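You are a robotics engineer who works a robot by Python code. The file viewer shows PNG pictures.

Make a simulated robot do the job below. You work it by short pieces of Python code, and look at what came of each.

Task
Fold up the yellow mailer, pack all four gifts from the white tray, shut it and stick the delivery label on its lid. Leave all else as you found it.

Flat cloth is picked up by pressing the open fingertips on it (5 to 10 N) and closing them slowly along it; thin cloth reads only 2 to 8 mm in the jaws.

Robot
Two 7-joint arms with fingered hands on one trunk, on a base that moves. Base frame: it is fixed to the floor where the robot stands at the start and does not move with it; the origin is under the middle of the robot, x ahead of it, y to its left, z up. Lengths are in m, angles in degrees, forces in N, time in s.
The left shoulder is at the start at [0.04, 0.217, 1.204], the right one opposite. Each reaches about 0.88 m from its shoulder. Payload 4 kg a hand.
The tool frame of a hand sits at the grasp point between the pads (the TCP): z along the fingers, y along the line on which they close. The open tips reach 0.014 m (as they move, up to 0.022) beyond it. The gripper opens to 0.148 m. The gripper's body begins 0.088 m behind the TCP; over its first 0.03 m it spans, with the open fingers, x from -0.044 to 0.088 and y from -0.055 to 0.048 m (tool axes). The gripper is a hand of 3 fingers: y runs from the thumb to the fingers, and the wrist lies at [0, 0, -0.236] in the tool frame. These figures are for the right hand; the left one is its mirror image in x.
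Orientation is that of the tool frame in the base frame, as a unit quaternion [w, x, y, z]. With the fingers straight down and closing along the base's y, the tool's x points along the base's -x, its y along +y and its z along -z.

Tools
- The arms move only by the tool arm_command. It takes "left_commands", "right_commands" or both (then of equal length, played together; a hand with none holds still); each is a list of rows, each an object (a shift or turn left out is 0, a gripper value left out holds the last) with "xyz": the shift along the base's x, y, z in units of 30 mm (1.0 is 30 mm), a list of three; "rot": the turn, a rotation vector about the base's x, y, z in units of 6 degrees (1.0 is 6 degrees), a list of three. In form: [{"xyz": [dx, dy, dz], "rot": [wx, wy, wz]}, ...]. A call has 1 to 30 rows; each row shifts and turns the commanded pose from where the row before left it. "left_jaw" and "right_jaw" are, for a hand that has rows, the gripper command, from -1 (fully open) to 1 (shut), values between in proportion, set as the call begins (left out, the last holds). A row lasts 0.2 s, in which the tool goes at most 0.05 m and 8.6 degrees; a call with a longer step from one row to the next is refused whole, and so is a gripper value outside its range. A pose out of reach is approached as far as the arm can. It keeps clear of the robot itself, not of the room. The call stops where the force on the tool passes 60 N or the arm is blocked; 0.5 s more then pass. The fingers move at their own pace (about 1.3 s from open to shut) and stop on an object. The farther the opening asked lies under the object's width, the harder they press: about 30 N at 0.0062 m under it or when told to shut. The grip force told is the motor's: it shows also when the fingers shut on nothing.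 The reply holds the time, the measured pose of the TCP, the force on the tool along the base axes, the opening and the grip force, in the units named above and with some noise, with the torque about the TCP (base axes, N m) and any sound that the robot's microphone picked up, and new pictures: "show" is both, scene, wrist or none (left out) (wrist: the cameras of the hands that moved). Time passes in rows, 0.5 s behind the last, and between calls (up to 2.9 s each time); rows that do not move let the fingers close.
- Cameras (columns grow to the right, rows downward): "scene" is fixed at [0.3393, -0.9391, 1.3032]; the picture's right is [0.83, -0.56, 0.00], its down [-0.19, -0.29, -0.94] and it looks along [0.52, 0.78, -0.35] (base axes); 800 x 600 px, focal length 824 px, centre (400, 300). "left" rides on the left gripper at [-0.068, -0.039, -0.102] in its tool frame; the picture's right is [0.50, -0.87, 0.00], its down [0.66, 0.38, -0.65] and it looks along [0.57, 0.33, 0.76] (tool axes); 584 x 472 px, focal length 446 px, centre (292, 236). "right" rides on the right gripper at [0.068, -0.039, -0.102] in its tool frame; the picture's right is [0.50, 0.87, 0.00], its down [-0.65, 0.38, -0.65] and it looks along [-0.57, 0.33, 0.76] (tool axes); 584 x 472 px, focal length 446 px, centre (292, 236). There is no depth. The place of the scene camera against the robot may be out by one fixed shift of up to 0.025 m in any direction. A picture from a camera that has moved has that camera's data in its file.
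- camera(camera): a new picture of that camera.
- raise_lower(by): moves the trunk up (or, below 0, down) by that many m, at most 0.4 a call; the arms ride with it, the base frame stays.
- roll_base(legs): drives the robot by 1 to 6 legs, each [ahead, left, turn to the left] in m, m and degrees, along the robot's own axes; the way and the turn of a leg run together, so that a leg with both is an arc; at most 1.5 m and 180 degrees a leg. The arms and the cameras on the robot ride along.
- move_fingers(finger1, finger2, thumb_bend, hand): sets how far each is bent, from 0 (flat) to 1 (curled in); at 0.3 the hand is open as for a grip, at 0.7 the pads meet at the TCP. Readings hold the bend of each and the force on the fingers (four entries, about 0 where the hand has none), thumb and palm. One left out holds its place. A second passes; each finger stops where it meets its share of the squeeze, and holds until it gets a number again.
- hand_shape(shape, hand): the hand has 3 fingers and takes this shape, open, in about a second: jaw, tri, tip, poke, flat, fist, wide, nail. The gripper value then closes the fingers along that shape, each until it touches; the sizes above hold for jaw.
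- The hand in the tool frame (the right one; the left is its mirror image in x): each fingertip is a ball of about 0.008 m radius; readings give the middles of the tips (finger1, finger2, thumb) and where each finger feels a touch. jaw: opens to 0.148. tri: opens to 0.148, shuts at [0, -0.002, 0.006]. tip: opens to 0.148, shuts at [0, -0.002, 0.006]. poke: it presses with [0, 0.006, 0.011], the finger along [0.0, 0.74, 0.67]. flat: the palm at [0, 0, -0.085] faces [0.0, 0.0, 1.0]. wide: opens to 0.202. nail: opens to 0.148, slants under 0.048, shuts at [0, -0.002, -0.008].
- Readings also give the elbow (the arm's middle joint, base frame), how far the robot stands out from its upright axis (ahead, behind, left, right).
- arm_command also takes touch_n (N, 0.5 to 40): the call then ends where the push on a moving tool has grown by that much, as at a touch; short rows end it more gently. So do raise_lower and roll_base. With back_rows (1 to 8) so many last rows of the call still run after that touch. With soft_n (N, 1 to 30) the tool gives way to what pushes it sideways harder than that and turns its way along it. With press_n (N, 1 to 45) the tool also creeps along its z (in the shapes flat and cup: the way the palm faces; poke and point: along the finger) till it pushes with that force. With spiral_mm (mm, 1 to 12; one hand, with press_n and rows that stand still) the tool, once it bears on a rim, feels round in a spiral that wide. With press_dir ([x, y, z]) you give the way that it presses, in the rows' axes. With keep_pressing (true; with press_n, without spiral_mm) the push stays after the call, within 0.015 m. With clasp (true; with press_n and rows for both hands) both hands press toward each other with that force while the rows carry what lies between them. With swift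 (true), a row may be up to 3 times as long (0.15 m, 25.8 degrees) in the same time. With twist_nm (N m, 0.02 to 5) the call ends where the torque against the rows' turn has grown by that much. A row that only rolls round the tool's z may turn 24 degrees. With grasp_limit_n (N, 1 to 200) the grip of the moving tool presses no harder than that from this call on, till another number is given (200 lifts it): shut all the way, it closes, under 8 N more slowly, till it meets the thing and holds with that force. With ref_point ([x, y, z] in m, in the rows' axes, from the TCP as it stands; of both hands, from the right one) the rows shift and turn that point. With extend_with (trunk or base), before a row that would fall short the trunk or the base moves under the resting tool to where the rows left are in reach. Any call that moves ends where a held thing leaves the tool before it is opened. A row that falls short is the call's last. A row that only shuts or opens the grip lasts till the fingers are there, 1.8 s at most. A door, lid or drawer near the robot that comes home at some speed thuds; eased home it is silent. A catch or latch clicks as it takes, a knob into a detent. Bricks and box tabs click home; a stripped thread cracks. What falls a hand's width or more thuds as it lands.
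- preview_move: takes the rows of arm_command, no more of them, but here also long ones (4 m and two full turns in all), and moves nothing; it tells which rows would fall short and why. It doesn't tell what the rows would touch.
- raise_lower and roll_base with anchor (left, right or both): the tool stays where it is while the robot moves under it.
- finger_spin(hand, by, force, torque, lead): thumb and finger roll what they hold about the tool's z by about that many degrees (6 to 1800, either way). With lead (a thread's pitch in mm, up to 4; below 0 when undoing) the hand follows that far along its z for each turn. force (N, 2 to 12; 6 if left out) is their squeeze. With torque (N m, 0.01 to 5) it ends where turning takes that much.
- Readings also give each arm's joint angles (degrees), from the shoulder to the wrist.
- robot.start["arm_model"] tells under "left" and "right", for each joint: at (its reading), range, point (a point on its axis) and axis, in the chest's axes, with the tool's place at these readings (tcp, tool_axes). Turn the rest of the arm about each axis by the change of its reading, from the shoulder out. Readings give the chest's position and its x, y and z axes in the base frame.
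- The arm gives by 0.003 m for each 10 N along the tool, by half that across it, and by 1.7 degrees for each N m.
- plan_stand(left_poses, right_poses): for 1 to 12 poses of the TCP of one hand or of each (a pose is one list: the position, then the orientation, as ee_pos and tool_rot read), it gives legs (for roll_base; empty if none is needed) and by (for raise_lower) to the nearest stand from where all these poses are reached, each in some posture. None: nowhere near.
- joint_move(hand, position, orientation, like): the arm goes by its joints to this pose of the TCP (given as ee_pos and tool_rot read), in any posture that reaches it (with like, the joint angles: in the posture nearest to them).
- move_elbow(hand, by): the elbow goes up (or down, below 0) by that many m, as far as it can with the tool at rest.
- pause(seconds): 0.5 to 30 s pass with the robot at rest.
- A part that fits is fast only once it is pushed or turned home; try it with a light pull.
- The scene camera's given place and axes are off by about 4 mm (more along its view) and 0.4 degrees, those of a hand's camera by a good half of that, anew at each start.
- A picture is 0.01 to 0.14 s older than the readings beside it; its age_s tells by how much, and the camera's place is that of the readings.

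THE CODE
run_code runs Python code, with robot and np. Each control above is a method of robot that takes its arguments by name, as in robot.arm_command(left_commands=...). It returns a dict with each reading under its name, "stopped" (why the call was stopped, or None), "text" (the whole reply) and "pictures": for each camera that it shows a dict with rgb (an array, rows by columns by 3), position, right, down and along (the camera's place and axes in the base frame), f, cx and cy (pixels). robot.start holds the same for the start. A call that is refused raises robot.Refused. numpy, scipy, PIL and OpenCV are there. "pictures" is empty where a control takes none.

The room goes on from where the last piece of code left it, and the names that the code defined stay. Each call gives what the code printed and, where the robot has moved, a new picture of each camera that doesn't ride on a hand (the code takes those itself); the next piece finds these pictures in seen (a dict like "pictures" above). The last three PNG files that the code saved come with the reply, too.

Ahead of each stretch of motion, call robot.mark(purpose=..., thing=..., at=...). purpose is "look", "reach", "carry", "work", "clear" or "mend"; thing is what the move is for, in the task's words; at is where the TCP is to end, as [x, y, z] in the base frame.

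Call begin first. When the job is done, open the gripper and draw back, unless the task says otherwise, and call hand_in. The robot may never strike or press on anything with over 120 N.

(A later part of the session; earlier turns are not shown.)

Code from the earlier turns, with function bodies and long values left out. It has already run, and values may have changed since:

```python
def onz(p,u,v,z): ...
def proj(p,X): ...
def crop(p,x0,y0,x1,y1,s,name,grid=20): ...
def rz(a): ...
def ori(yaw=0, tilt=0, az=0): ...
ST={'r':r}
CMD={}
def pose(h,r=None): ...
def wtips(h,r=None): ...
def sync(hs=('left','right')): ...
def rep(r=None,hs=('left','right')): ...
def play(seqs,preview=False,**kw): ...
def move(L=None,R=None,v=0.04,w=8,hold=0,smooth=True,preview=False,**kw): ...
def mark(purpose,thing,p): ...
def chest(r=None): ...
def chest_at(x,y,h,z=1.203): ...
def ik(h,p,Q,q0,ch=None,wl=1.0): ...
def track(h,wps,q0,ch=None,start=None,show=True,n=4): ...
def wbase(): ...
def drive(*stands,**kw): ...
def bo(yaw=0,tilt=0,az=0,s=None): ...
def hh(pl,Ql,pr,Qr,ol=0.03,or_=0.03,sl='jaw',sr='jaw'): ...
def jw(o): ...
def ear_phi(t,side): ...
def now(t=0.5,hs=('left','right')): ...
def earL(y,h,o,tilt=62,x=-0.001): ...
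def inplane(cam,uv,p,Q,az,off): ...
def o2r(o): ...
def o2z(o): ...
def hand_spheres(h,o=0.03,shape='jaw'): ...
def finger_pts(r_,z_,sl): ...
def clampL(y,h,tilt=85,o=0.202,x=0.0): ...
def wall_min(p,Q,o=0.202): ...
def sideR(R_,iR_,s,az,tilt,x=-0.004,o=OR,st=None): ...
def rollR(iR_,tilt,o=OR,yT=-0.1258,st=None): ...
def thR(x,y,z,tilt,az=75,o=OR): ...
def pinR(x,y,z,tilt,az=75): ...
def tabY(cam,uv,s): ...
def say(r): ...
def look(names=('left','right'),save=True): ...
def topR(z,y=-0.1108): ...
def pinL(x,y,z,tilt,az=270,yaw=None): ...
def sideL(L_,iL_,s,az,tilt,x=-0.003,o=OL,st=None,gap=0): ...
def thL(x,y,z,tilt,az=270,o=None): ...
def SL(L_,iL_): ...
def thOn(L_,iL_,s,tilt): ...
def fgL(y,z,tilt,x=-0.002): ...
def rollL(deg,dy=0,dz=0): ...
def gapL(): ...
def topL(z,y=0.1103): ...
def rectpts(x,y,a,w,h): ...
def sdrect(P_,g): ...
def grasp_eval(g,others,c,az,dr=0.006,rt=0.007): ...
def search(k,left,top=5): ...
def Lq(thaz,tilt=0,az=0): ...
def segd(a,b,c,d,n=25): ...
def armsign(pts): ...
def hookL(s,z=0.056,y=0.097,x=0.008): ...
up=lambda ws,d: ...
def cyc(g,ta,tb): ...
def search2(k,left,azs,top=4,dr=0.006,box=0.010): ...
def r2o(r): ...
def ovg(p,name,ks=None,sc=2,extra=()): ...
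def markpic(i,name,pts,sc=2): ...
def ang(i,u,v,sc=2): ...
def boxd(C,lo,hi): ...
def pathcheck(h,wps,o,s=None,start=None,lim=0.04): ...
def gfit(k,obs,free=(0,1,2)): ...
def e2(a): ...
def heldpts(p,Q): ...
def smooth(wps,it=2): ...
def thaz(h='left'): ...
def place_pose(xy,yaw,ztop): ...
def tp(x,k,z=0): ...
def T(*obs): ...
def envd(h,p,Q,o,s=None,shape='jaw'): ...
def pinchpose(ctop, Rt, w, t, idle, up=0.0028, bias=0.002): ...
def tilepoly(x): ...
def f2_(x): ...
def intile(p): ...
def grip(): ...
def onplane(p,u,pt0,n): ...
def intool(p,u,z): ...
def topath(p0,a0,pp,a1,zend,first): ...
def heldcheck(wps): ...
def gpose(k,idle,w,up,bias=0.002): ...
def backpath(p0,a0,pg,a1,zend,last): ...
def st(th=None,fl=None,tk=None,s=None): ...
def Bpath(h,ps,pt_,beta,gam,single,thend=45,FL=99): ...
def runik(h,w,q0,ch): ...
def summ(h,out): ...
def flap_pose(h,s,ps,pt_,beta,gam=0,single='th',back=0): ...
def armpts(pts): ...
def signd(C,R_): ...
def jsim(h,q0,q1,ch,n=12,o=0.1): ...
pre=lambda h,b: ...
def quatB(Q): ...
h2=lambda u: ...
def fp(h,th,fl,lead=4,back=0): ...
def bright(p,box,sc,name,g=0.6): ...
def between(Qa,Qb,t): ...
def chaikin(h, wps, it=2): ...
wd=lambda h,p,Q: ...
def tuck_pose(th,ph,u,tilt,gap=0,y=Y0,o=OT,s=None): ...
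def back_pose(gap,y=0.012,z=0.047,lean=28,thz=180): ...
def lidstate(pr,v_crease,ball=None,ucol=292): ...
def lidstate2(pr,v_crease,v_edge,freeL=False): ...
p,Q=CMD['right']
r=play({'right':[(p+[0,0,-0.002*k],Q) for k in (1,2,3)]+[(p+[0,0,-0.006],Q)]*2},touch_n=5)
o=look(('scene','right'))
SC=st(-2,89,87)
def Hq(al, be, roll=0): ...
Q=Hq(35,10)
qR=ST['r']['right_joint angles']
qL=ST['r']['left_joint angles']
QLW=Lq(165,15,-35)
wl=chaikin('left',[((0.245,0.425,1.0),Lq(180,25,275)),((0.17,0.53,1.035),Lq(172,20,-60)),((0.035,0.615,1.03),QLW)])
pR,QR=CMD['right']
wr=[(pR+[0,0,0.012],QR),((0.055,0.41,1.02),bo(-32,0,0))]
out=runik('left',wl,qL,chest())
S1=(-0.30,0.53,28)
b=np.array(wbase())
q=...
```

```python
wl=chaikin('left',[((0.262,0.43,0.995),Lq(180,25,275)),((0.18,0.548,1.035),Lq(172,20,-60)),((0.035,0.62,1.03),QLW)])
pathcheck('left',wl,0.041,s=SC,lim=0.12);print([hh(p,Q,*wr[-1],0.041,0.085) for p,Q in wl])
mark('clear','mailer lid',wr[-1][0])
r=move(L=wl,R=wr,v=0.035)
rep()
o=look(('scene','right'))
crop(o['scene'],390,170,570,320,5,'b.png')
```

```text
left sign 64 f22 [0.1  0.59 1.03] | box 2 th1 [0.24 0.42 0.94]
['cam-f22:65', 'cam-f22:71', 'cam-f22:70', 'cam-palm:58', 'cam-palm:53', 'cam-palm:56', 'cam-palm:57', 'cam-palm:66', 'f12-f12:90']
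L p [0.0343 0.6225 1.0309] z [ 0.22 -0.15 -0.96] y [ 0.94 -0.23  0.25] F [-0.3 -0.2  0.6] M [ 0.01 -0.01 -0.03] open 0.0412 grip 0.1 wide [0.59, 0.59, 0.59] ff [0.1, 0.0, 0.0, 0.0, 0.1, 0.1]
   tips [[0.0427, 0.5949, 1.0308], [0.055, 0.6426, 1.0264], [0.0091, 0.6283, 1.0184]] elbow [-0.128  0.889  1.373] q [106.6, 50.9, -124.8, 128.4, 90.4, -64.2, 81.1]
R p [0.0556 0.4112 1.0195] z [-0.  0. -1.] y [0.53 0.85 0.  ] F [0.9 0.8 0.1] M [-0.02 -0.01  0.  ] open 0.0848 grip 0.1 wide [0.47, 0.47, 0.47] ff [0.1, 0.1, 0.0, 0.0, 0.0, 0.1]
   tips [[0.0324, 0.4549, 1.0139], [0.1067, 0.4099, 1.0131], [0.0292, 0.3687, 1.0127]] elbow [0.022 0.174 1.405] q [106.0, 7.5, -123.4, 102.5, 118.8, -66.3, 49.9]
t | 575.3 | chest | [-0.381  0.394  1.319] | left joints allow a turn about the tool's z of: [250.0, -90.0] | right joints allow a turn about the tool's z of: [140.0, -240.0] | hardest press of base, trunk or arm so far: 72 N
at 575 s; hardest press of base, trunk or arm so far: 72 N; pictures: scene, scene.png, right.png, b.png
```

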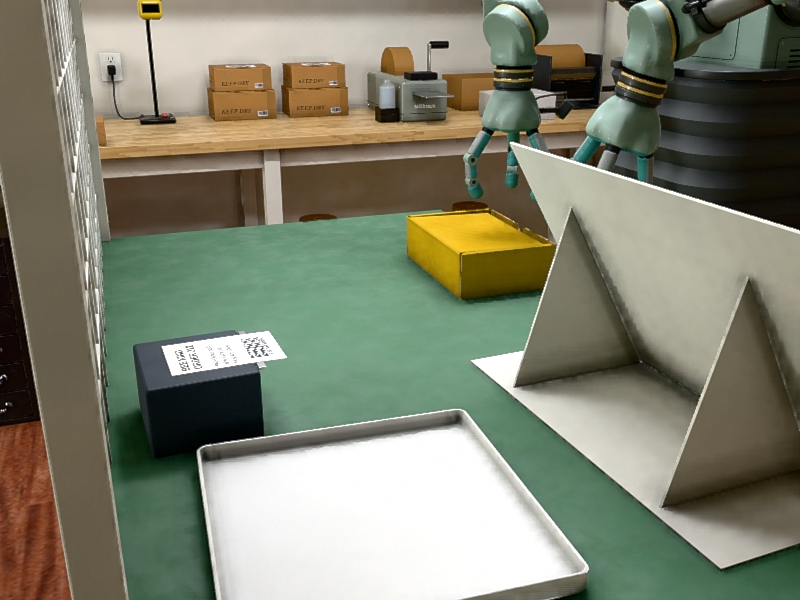

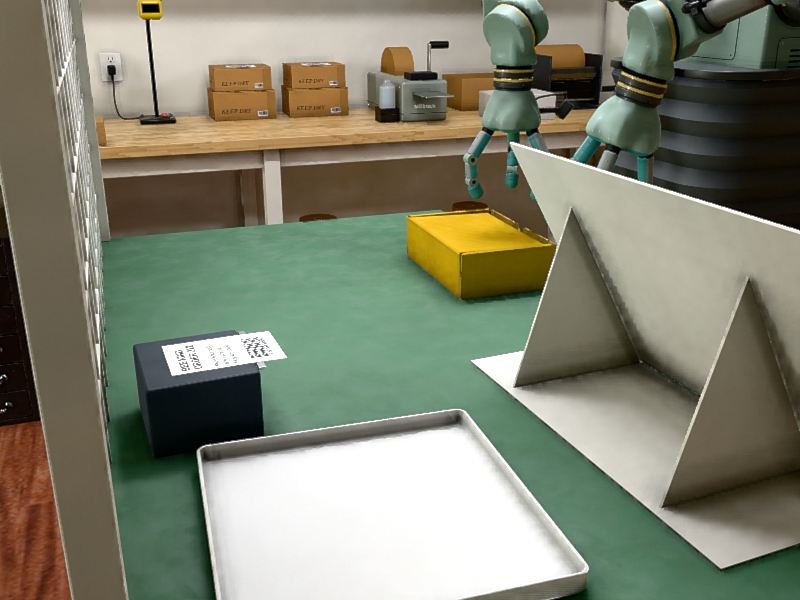

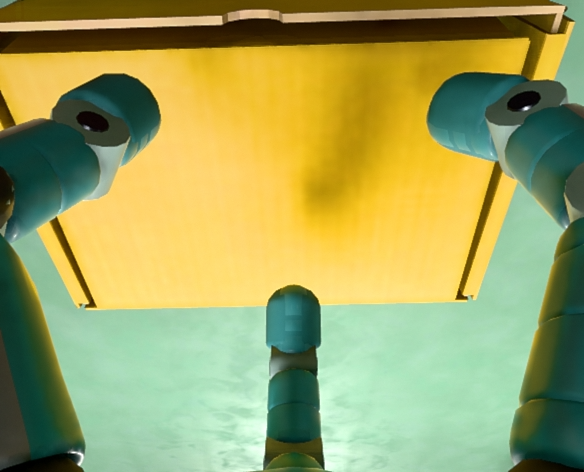

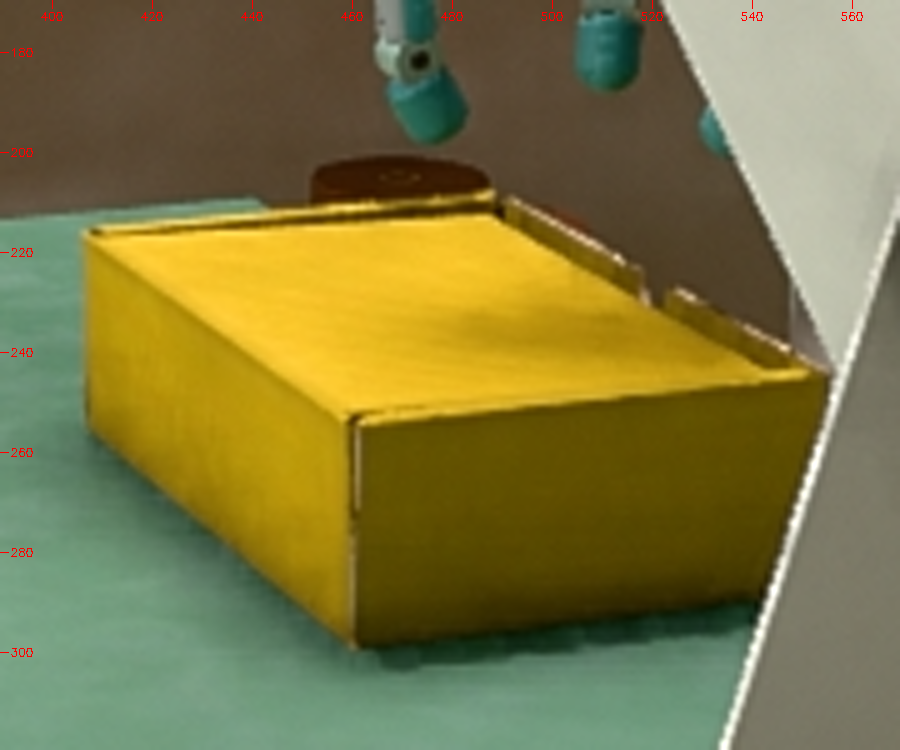

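```python
PL_right=o['right'];PL_scene=o['scene']
for u in [(529,38),(456,300),(96,309),(570,22)]:
    print(u,onz(PL_right,*u,0.949).round(4),onz(PL_right,*u,0.953).round(4))
wr=chaikin('right',[((0.16,0.44,1.04),ori(-45,30,30)),((0.30,0.525,1.03),Hq(35,32))])
pathcheck('right',wr,0.06,s=SC,lim=0.1);print([hh(*pose('left'),p,Q,0.041,0.06) for p,Q in wr])
move(R=wr,v=0.04,preview=True)
```

```text
(529, 38) [0.0317 0.4993 0.949 ] [0.0305 0.4973 0.953 ]
(456, 300) [0.1768 0.5024 0.949 ] [0.1722 0.5003 0.953 ]
(96, 309) [0.1773 0.2915 0.949 ] [0.1727 0.2943 0.953 ]
(570, 22) [0.0266 0.5124 0.949 ] [0.0255 0.5101 0.953 ]
right box 47 th1 [0.22 0.48 1.04]
['f12-f12:91', 'f12-f12:99', 'f12-cam:103', 'f12-cam:92', 'f11-cam:112']
every row is in reach
right fingertips at the last pose, as now bent (base frame): [[0.903, -0.078, 1.048], [0.871, 0.004, 1.048], [0.924, -0.023, 0.984]]
at 575 s; hardest press of base, trunk or arm so far: 72 N; pictures: scene
```

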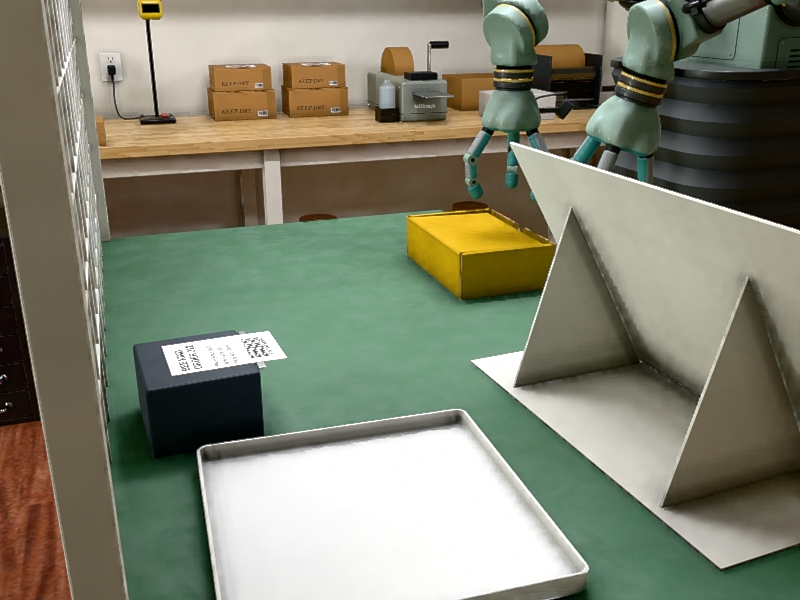

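```python
mark('reach','delivery label',(0.498,0.74,0.957))
r=move(R=wr,v=0.04,right_jaw=jw(0.04))
rep(hs=('right',))
if not r['stopped']:
    drive(S1,anchor='both');rep()
    o=look(('right',))
```

```text
R p [0.3017 0.5236 1.0302] z [ 0.69  0.49 -0.53] y [0.44 0.31 0.85] F [ 0.4  0.4 -0.5] M [0.01 0.02 0.03] open 0.0405 grip 0.0 wide [0.59, 0.6, 0.59] ff [0.1, 0.0, 0.0, 0.0, 0.0, 0.1]
   tips [[0.2978, 0.5499, 1.0393], [0.3241, 0.5109, 1.0381], [0.2936, 0.5172, 1.0044]] elbow [0.021 0.168 1.253] q [80.7, 8.8, -106.5, 75.8, 33.7, -40.8, 89.0]
t | 578.1 | chest | [-0.38   0.393  1.321] | right joints allow a turn about the tool's z of: [160.0, -320.0] | hardest press of base, trunk or arm so far: 72 N
[[0.1212, 0.1132, 25.35]]
base [-0.304  0.529 28.05 ] None
L p [0.0327 0.6209 1.0328] z [ 0.22 -0.15 -0.96] y [ 0.94 -0.23  0.25] F [-0.4 -0.2  0.1] M [0.   0.03 0.04] open 0.0412 grip 0.1 wide [0.59, 0.59, 0.59] ff [0.0, 0.0, 0.0, 0.0, 0.0, 0.0]
   tips [[0.0411, 0.5933, 1.0327], [0.0534, 0.641, 1.0284], [0.0074, 0.6267, 1.0203]] elbow [-0.049  0.909  1.381] q [101.3, 3.0, -114.0, 124.3, 88.9, -66.8, 102.6]
R p [0.2997 0.5246 1.0305] z [ 0.69  0.49 -0.53] y [0.44 0.3  0.85] F [-0.8  0.1  0.8] M [0.01 0.   0.01] open 0.0405 grip 0.1 wide [0.59, 0.6, 0.59] ff [0.0, 0.1, 0.1, 0.1, 0.1, 0.1]
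   tips [[0.2958, 0.5507, 1.0397], [0.3222, 0.5119, 1.0383], [0.2915, 0.5183, 1.0047]] elbow [0.129 0.147 1.258] q [70.3, 67.5, -102.8, 128.4, 17.3, -63.6, 108.6]
t | 582.6 | chest | [-0.297  0.532  1.321] | hardest press of base, trunk or arm so far: 72 N
at 583 s; hardest press of base, trunk or arm so far: 72 N; pictures: scene, right.png
```

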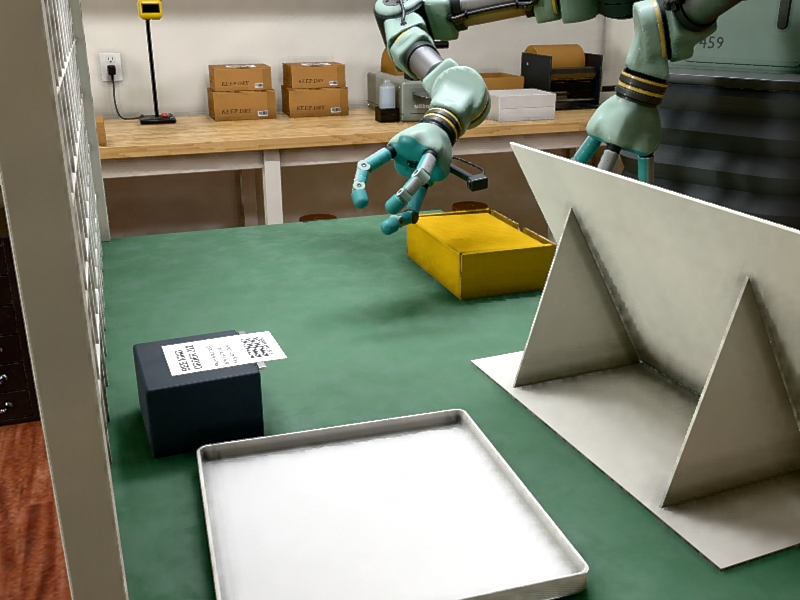

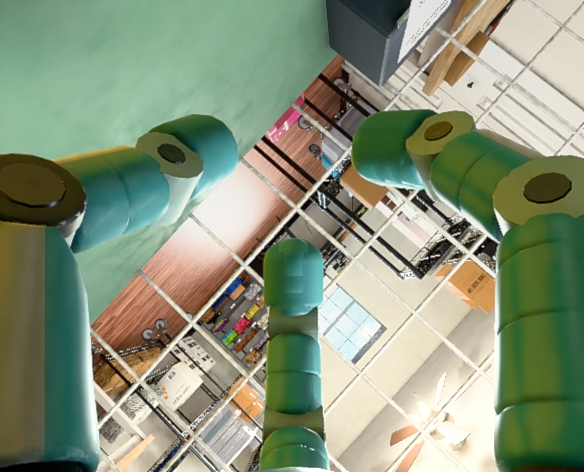

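```python
P_a=o['right']
LB=np.array([(0.490,0.794,0.955),(0.494,0.717,0.955),(0.608,0.723,0.955),(0.606,0.798,0.955)])
print(proj(P_a,LB).round(0))
def camat(p,Q):
    p0,Q0=pose('right');M=Q@Q0.T
    return dict(P_a,position=np.array(p)+M@(P_a['position']-p0),right=M@P_a['right'],down=M@P_a['down'],along=M@P_a['along'])
for p,Q in [((0.44,0.69,0.99),Hq(35,16)),((0.455,0.705,0.975),Hq(35,13)),((0.47,0.72,0.958),Hq(35,10))]:
    c=camat(p,Q);print(p,c['position'].round(3),proj(c,LB).round(0).tolist())
wr=[((0.445,0.695,0.988),Hq(35,15))]
pathcheck('right',wr,0.04,s=SC,lim=0.1)
move(R=wr,v=0.04,preview=True)
```

```text
[[487. -88.]
 [416.  -8.]
 [399.  60.]
 [450.   4.]]
(0.44, 0.69, 0.99) [0.312 0.681 0.98 ] [[356.0, -63.0], [249.0, 103.0], [254.0, 138.0], [318.0, 41.0]]
(0.455, 0.705, 0.975) [0.327 0.696 0.959] [[367.0, -35.0], [255.0, 148.0], [251.0, 162.0], [315.0, 58.0]]
(0.47, 0.72, 0.958) [0.343 0.712 0.936] [[391.0, 5.0], [274.0, 207.0], [255.0, 191.0], [319.0, 81.0]]
right printer 58 f2tip [0.44 0.7  0.99] | label 41 thtip [0.44 0.7  0.99] | sign 94 wrist [0.44 0.7  0.99] | box 61 wrist [0.43 0.67 0.99]
every row is in reach
right fingertips at the last pose, as now bent (base frame): [[0.724, -0.187, 1.0], [0.708, -0.141, 0.999], [0.726, -0.16, 0.961]]
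at 583 s; hardest press of base, trunk or arm so far: 72 N; pictures: scene
```

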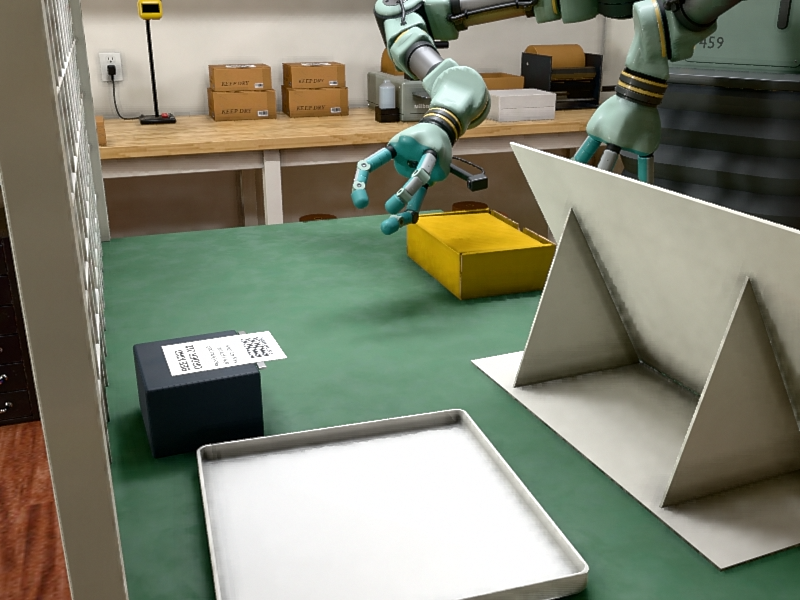

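```python
wr=[((0.455,0.715,0.978),Hq(35,14))]
pathcheck('right',wr,0.04,s=SC,lim=0.1)
r=move(R=wr,v=0.04);rep(hs=('right',))
o=look(('scene','right'));P_b=o['right'];S_b=o['scene']
print(proj(P_b,LB).round(0).tolist(),proj(S_b,LB).round(1).tolist())
crop(P_b,160,0,460,240,4,'a.png')
crop(S_b,140,270,380,420,5,'b.png')
```

```text
right printer 43 f2tip [0.46 0.72 0.98] | label 27 thtip [0.46 0.72 0.98] | sign 87 wrist [0.46 0.72 0.98] | box 59 wrist [0.43 0.68 0.99]
R p [0.4547 0.7173 0.9785] z [ 0.8   0.55 -0.24] y [0.19 0.14 0.97] F [-0.2 -0.5  0.4] M [ 0.01 -0.03  0.02] open 0.0405 grip 0.1 wide [0.59, 0.6, 0.59] ff [0.0, 0.0, 0.0, 0.0, 0.0, 0.1]
   tips [[0.4481, 0.7417, 0.9907], [0.4745, 0.7028, 0.9896], [0.4537, 0.7157, 0.9508]] elbow [0.167 0.35  1.164] q [62.2, 31.4, -94.0, 72.4, -15.3, -44.9, 123.2]
t | 585.6 | chest | [-0.297  0.534  1.316] | right joints allow a turn about the tool's z of: [210.0, -340.0] | hardest press of base, trunk or arm so far: 72 N
[[341.0, -13.0], [227.0, 169.0], [237.0, 175.0], [302.0, 72.0]] [[287.5, 357.7], [268.8, 330.5], [161.1, 346.5], [169.3, 375.9]]
at 586 s; hardest press of base, trunk or arm so far: 72 N; pictures: scene, right.png, a.png, b.png
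```

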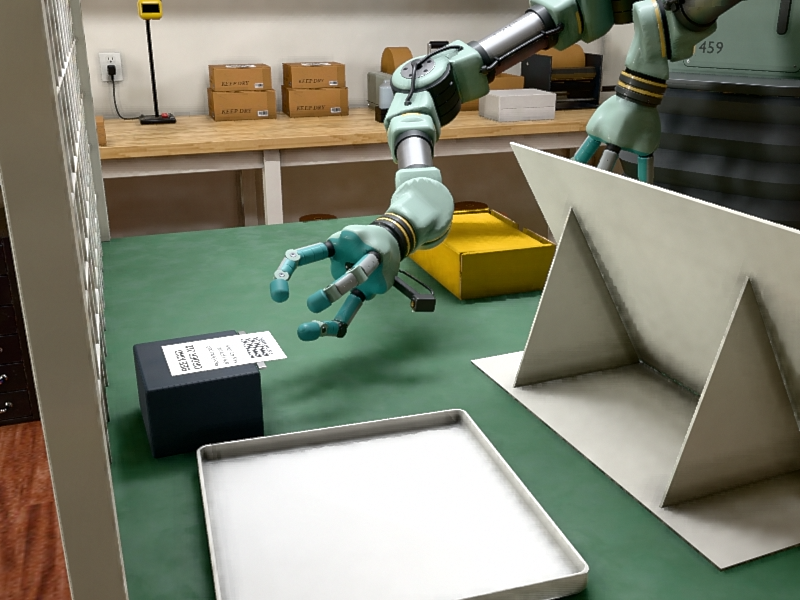

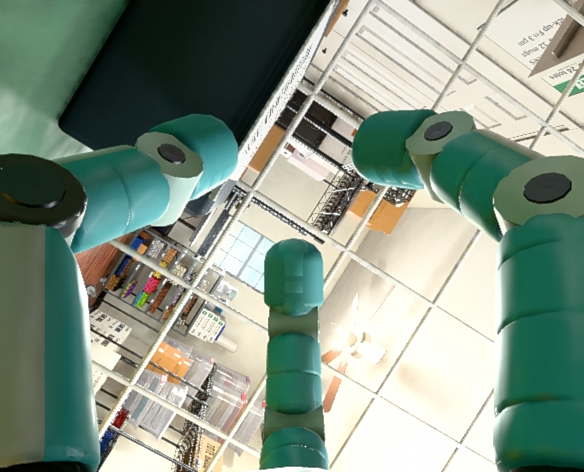

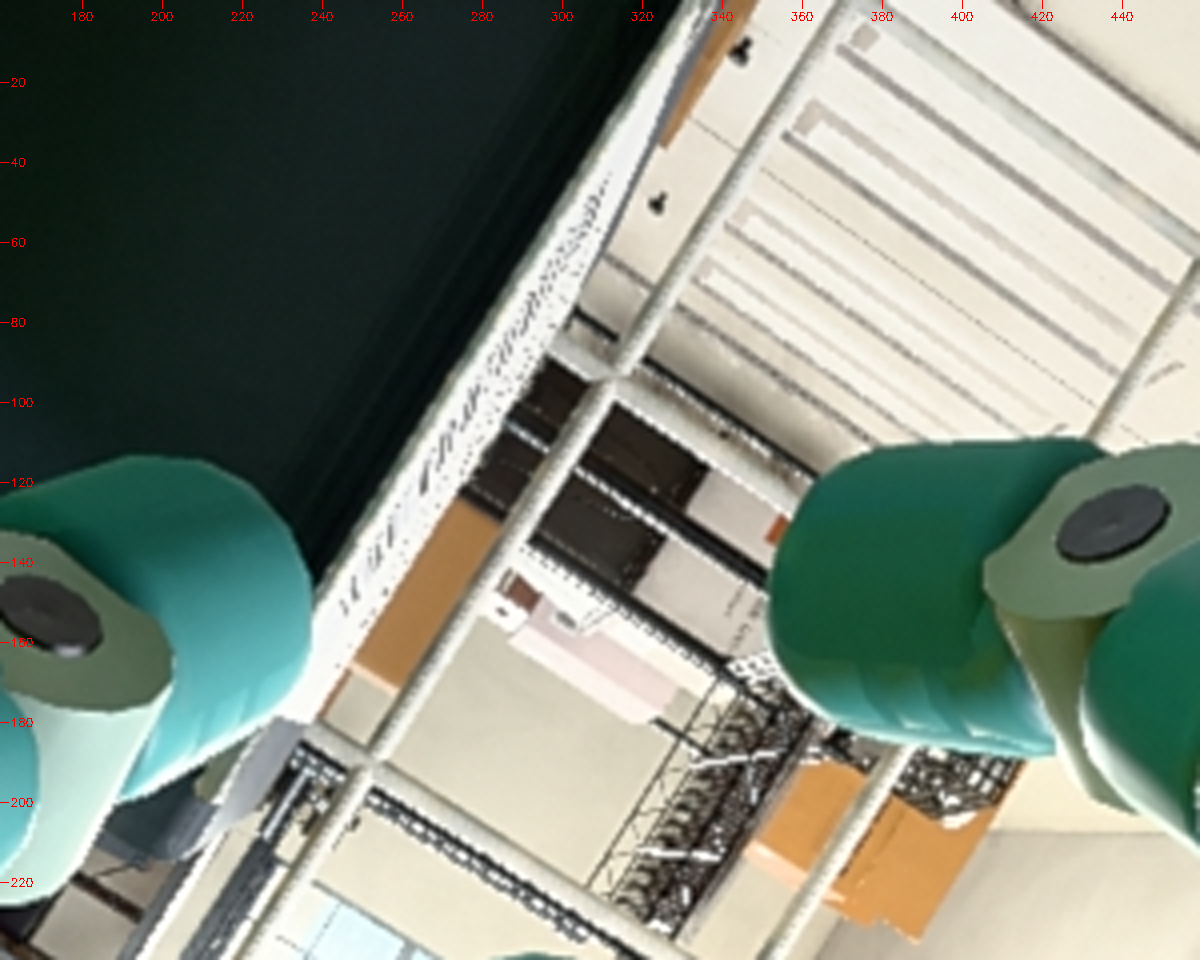

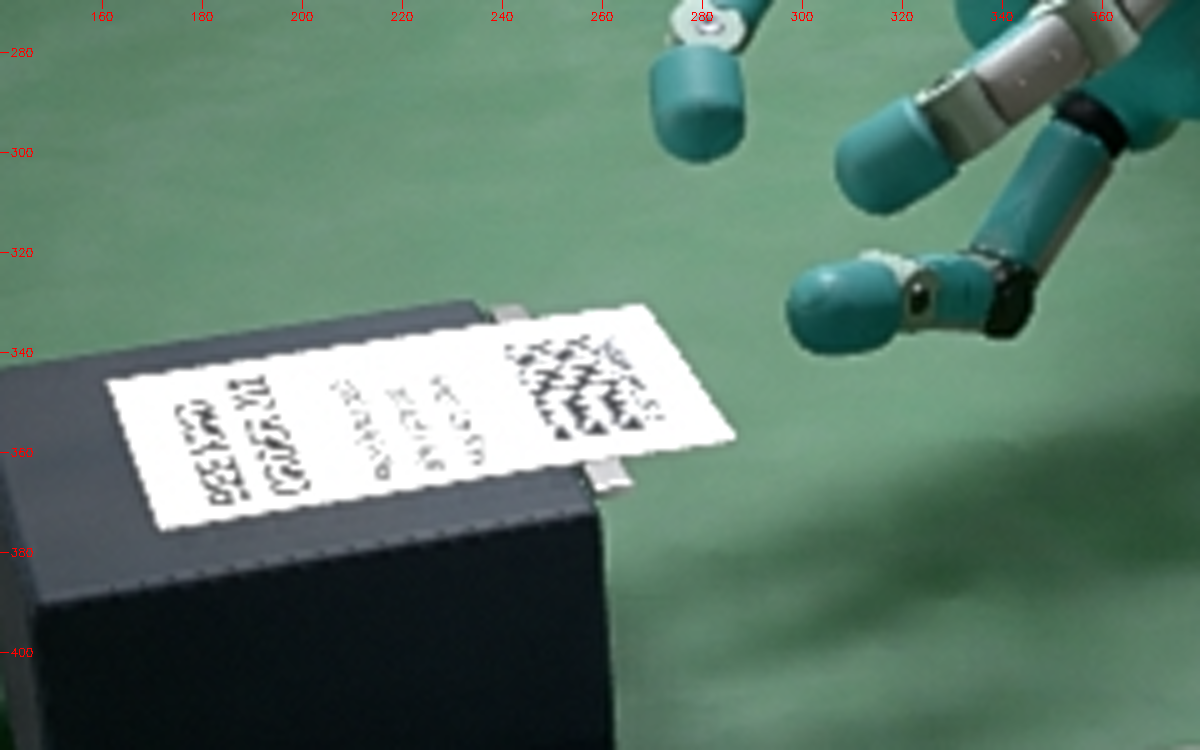

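```python
print(proj(S_b,wtips('right')).round(1))
sc_={'FL':(287.0,356.7),'FR':(268.0,330.2),'BR':(160.2,345.5),'BL':(171.3,375.5),'lipL_front':(266.0,366.0),'lipL_back':(258.6,367.6),'lipR_front':(243.6,330.5),'lipR_back':(236.0,331.3)}
for z in(0.953,0.955,0.957):
    print(z,{k:onz(S_b,*u,z)[:2].round(4).tolist() for k,u in sc_.items()})
for u in [(326,11),(308,38),(283,77),(262,112),(240,146)]:
    print(u,[onplane(P_b,u,np.array([x,0,0]),np.array([1.,0,0])).round(4).tolist() for x in(0.492,0.514)])
print('BR',T((P_b,(237.5,180)),(S_b,sc_['BR'])))
print('BL',T((P_b,(303,75)),(S_b,sc_['BL'])))
crop(P_a,320,0,480,100,7,'a.png')
print(proj(P_a,LB).round(1))
```

```text
[[314.2 302.5]
 [282.2 294.4]
 [304.8 328.9]]
0.953 {'FL': [0.4891, 0.7873], 'FR': [0.4938, 0.7112], 'BR': [0.6085, 0.7153], 'BL': [0.604, 0.7935], 'lipL_front': [0.5135, 0.8023], 'lipL_back': [0.5211, 0.8036], 'lipR_front': [0.5192, 0.7032], 'lipR_back': [0.5274, 0.7028]}
0.955 {'FL': [0.49, 0.7916], 'FR': [0.4947, 0.716], 'BR': [0.6087, 0.7201], 'BL': [0.6041, 0.7979], 'lipL_front': [0.5142, 0.8066], 'lipL_back': [0.5217, 0.8079], 'lipR_front': [0.5199, 0.7081], 'lipR_back': [0.5281, 0.7076]}
0.957 {'FL': [0.4908, 0.796], 'FR': [0.4955, 0.7208], 'BR': [0.6089, 0.7249], 'BL': [0.6043, 0.8022], 'lipL_front': [0.5149, 0.8109], 'lipL_back': [0.5224, 0.8122], 'lipR_front': [0.5206, 0.7129], 'lipR_back': [0.5287, 0.7125]}
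(326, 11) [[0.492, 0.7848, 0.9549], [0.514, 0.7949, 0.9535]]
(308, 38) [[0.492, 0.773, 0.9546], [0.514, 0.7816, 0.9531]]
(283, 77) [[0.492, 0.7562, 0.9545], [0.514, 0.7625, 0.953]]
(262, 112) [[0.492, 0.7414, 0.9549], [0.514, 0.7457, 0.9534]]
(240, 146) [[0.492, 0.7267, 0.9547], [0.514, 0.7291, 0.9533]]
BR (array([0.6088, 0.7211, 0.9562]), [[-0.6, -0.9], [-0.1, -0.6]])
BL (array([0.6043, 0.7969, 0.9556]), [[-0.8, -1.5], [-0.3, -0.9]])
[[487.  -88. ]
 [416.4  -8.3]
 [399.1  60.2]
 [449.7   4. ]]
at 586 s; hardest press of base, trunk or arm so far: 72 N; pictures: a.png
```

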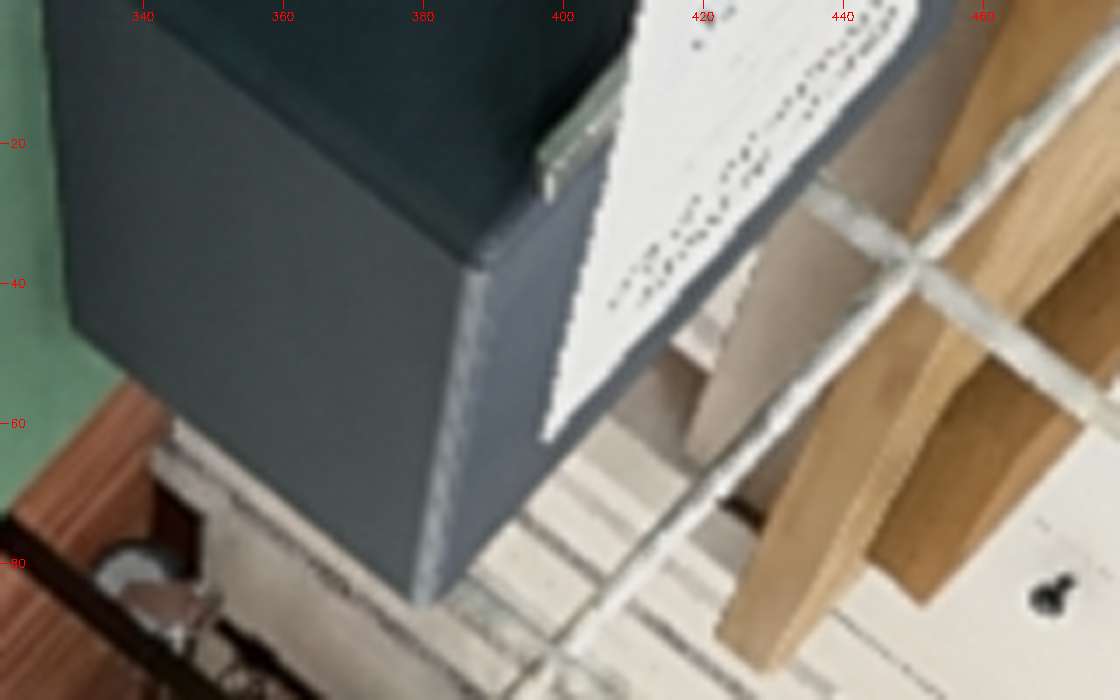

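```python
LB=np.array([(0.490,0.7916,0.955),(0.4947,0.716,0.955),(0.6088,0.7205,0.9555),(0.6042,0.797,0.9555)])
QG=Hq(35,7);PIN=np.array([0,-0.003,0.006])
pg=np.array([0.5055,0.7545,0.9547])-QG@PIN;print(pg.round(4))
wr=chaikin('right',[(pg-QG[:,2]*0.03,QG),(pg,QG)])
pathcheck('right',wr,0.04,s=SC,lim=0.1)
move(R=wr,v=0.008,w=2,preview=True)
mark('reach','delivery label',pg)
r=move(R=wr,v=0.008,w=2,touch_n=4);rep(hs=('right',))
o=look(('scene','right'))
crop(o['right'],160,40,460,300,4,'a.png')
crop(o['scene'],140,270,380,420,5,'b.png')
```

```text
[0.5009 0.7513 0.9584]
right printer 3 thtip [0.5  0.75 0.96] | label 7 f1tip [0.5  0.75 0.96] | sign 90 wrist [0.46 0.72 0.97] | box 68 wrist [0.46 0.72 0.97] | rim 91 thtip [0.5  0.75 0.96]
every row is in reach
right fingertips at the last pose, as now bent (base frame): [[0.657, -0.227, 0.972], [0.641, -0.182, 0.971], [0.654, -0.203, 0.931]]
R p [0.5021 0.7521 0.9577] z [ 0.81  0.57 -0.13] y [0.1  0.07 0.99] F [ 0.2 -0.  -0.5] M [0.01 0.01 0.02] open 0.0405 grip 0.0 wide [0.59, 0.6, 0.59] ff [0.1, 0.0, 0.0, 0.0, 0.0, 0.1]
   tips [[0.4943, 0.7756, 0.9709], [0.5209, 0.7369, 0.9696], [0.5037, 0.7525, 0.93]] elbow [0.14  0.434 1.127] q [58.5, 17.0, -89.2, 39.9, -50.9, -32.7, 149.6]
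t | 588.8 | chest | [-0.297  0.535  1.316] | right joints allow a turn about the tool's z of: [30.0, -350.0] | hardest press of base, trunk or arm so far: 72 N
at 589 s; hardest press of base, trunk or arm so far: 72 N; pictures: scene, right.png, a.png, b.png
```

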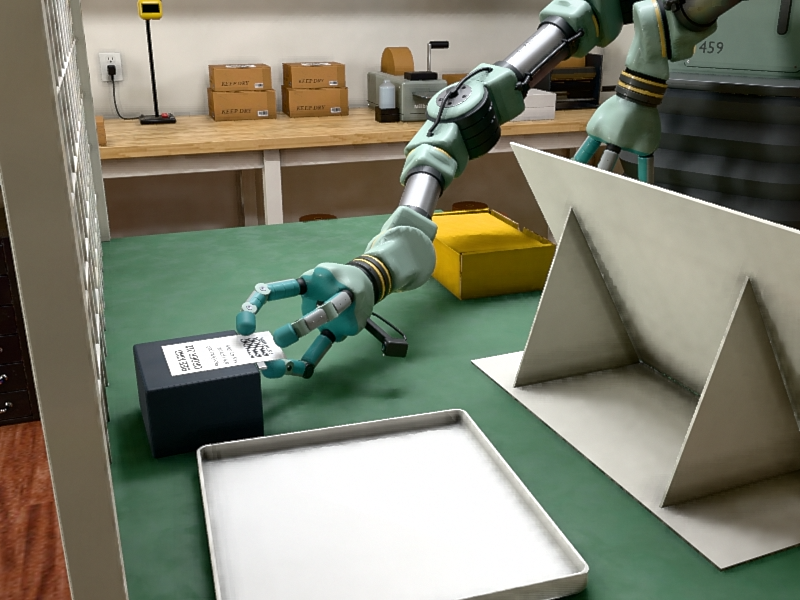

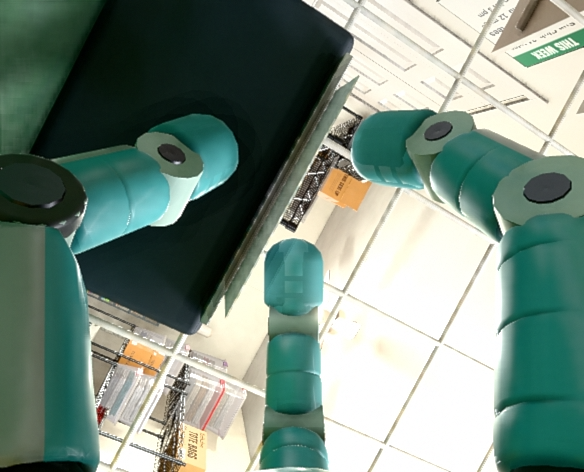

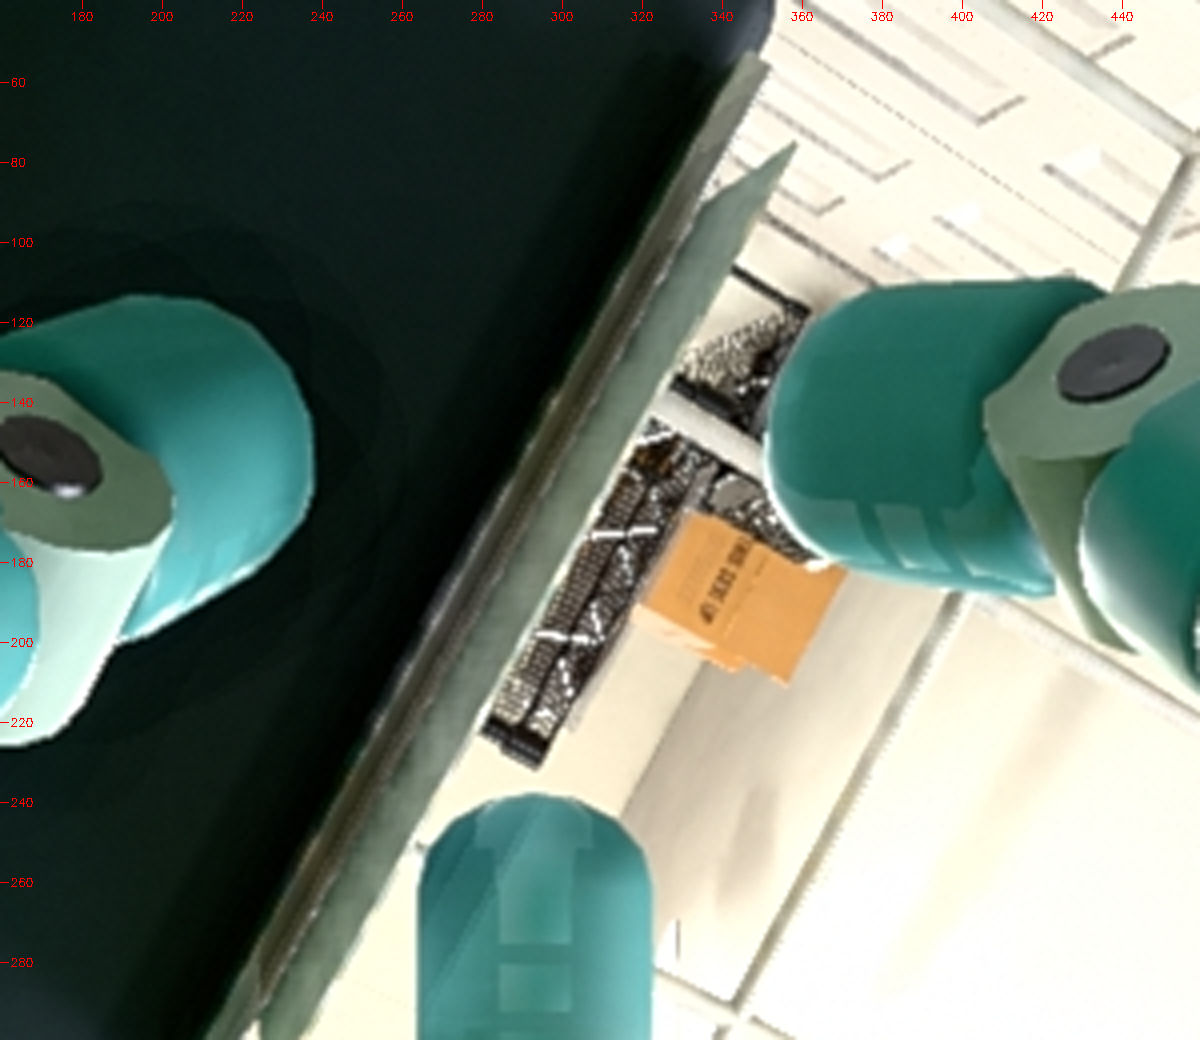

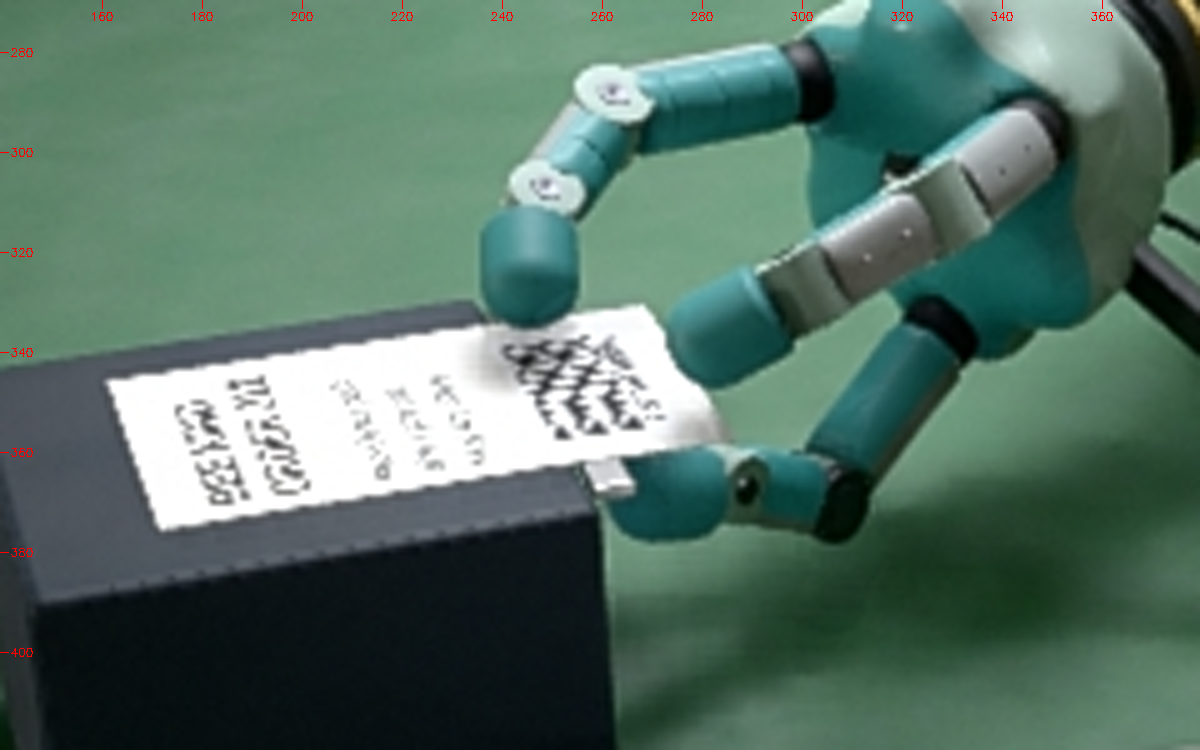

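```python
P_c=o['right']
print('FL',T((P_c,(358,74.5)),(S_b,sc_['FL'])))
print('FR',T((P_c,(225.5,316.5)),(S_b,sc_['FR'])))
print('lip',T((P_c,(351,55)),(S_b,sc_['lipL_front'])))
p,Q=pose('right');print('pinch',(p+Q@PIN).round(4))
```

```text
FL (array([0.4896, 0.7899, 0.954 ]), [[0.4, 0.6], [0.0, 0.2]])
FR (array([0.4947, 0.7159, 0.9546]), [[0.9, 1.0], [-0.0, 0.4]])
lip (array([0.5136, 0.8032, 0.9535]), [[-0.1, -0.1], [0.0, -0.0]])
pinch [0.5067 0.7553 0.954 ]
at 589 s; hardest press of base, trunk or arm so far: 72 N; pictures: none, as the robot has not moved
```

```python
mark('reach','delivery label',pg)
r=play({'right':[CMD['right']]*4},right_jaw=1);rep(hs=('right',))
o=look(('scene','right'))
crop(o['right'],160,40,460,300,4,'a.png')
crop(o['scene'],140,270,380,420,5,'b.png')
```

```text
R p [0.502  0.7537 0.96  ] z [ 0.82  0.57 -0.12] y [0.1  0.07 0.99] F [1.1 1.1 2.9] M [ 0.08 -0.08  0.03] open 0.0026 grip 30.4 wide [0.71, 0.71, 0.69] ff [0.0, 0.1, 0.0, 0.0, 24.1, 0.0]
   tips [[0.5037, 0.7596, 0.9639], [0.5084, 0.7524, 0.9629], [0.5042, 0.7554, 0.9527]] elbow [0.141 0.437 1.128] q [58.6, 16.7, -89.2, 39.2, -52.0, -32.8, 150.8]
t | 591.5 | chest | [-0.296  0.535  1.314] | left_mean force: [-0.01, -0.1, 0.01] | right_mean force: [-0.42, -0.02, 0.92] | right_touch: [-, -, [-0.0003, -0.0017, 0.0041]] | right joints allow a turn about the tool's z of: [30.0, -350.0] | hardest press of base, trunk or arm so far: 72 N
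at 591 s; hardest press of base, trunk or arm so far: 72 N; pictures: scene, right.png, a.png, b.png
```

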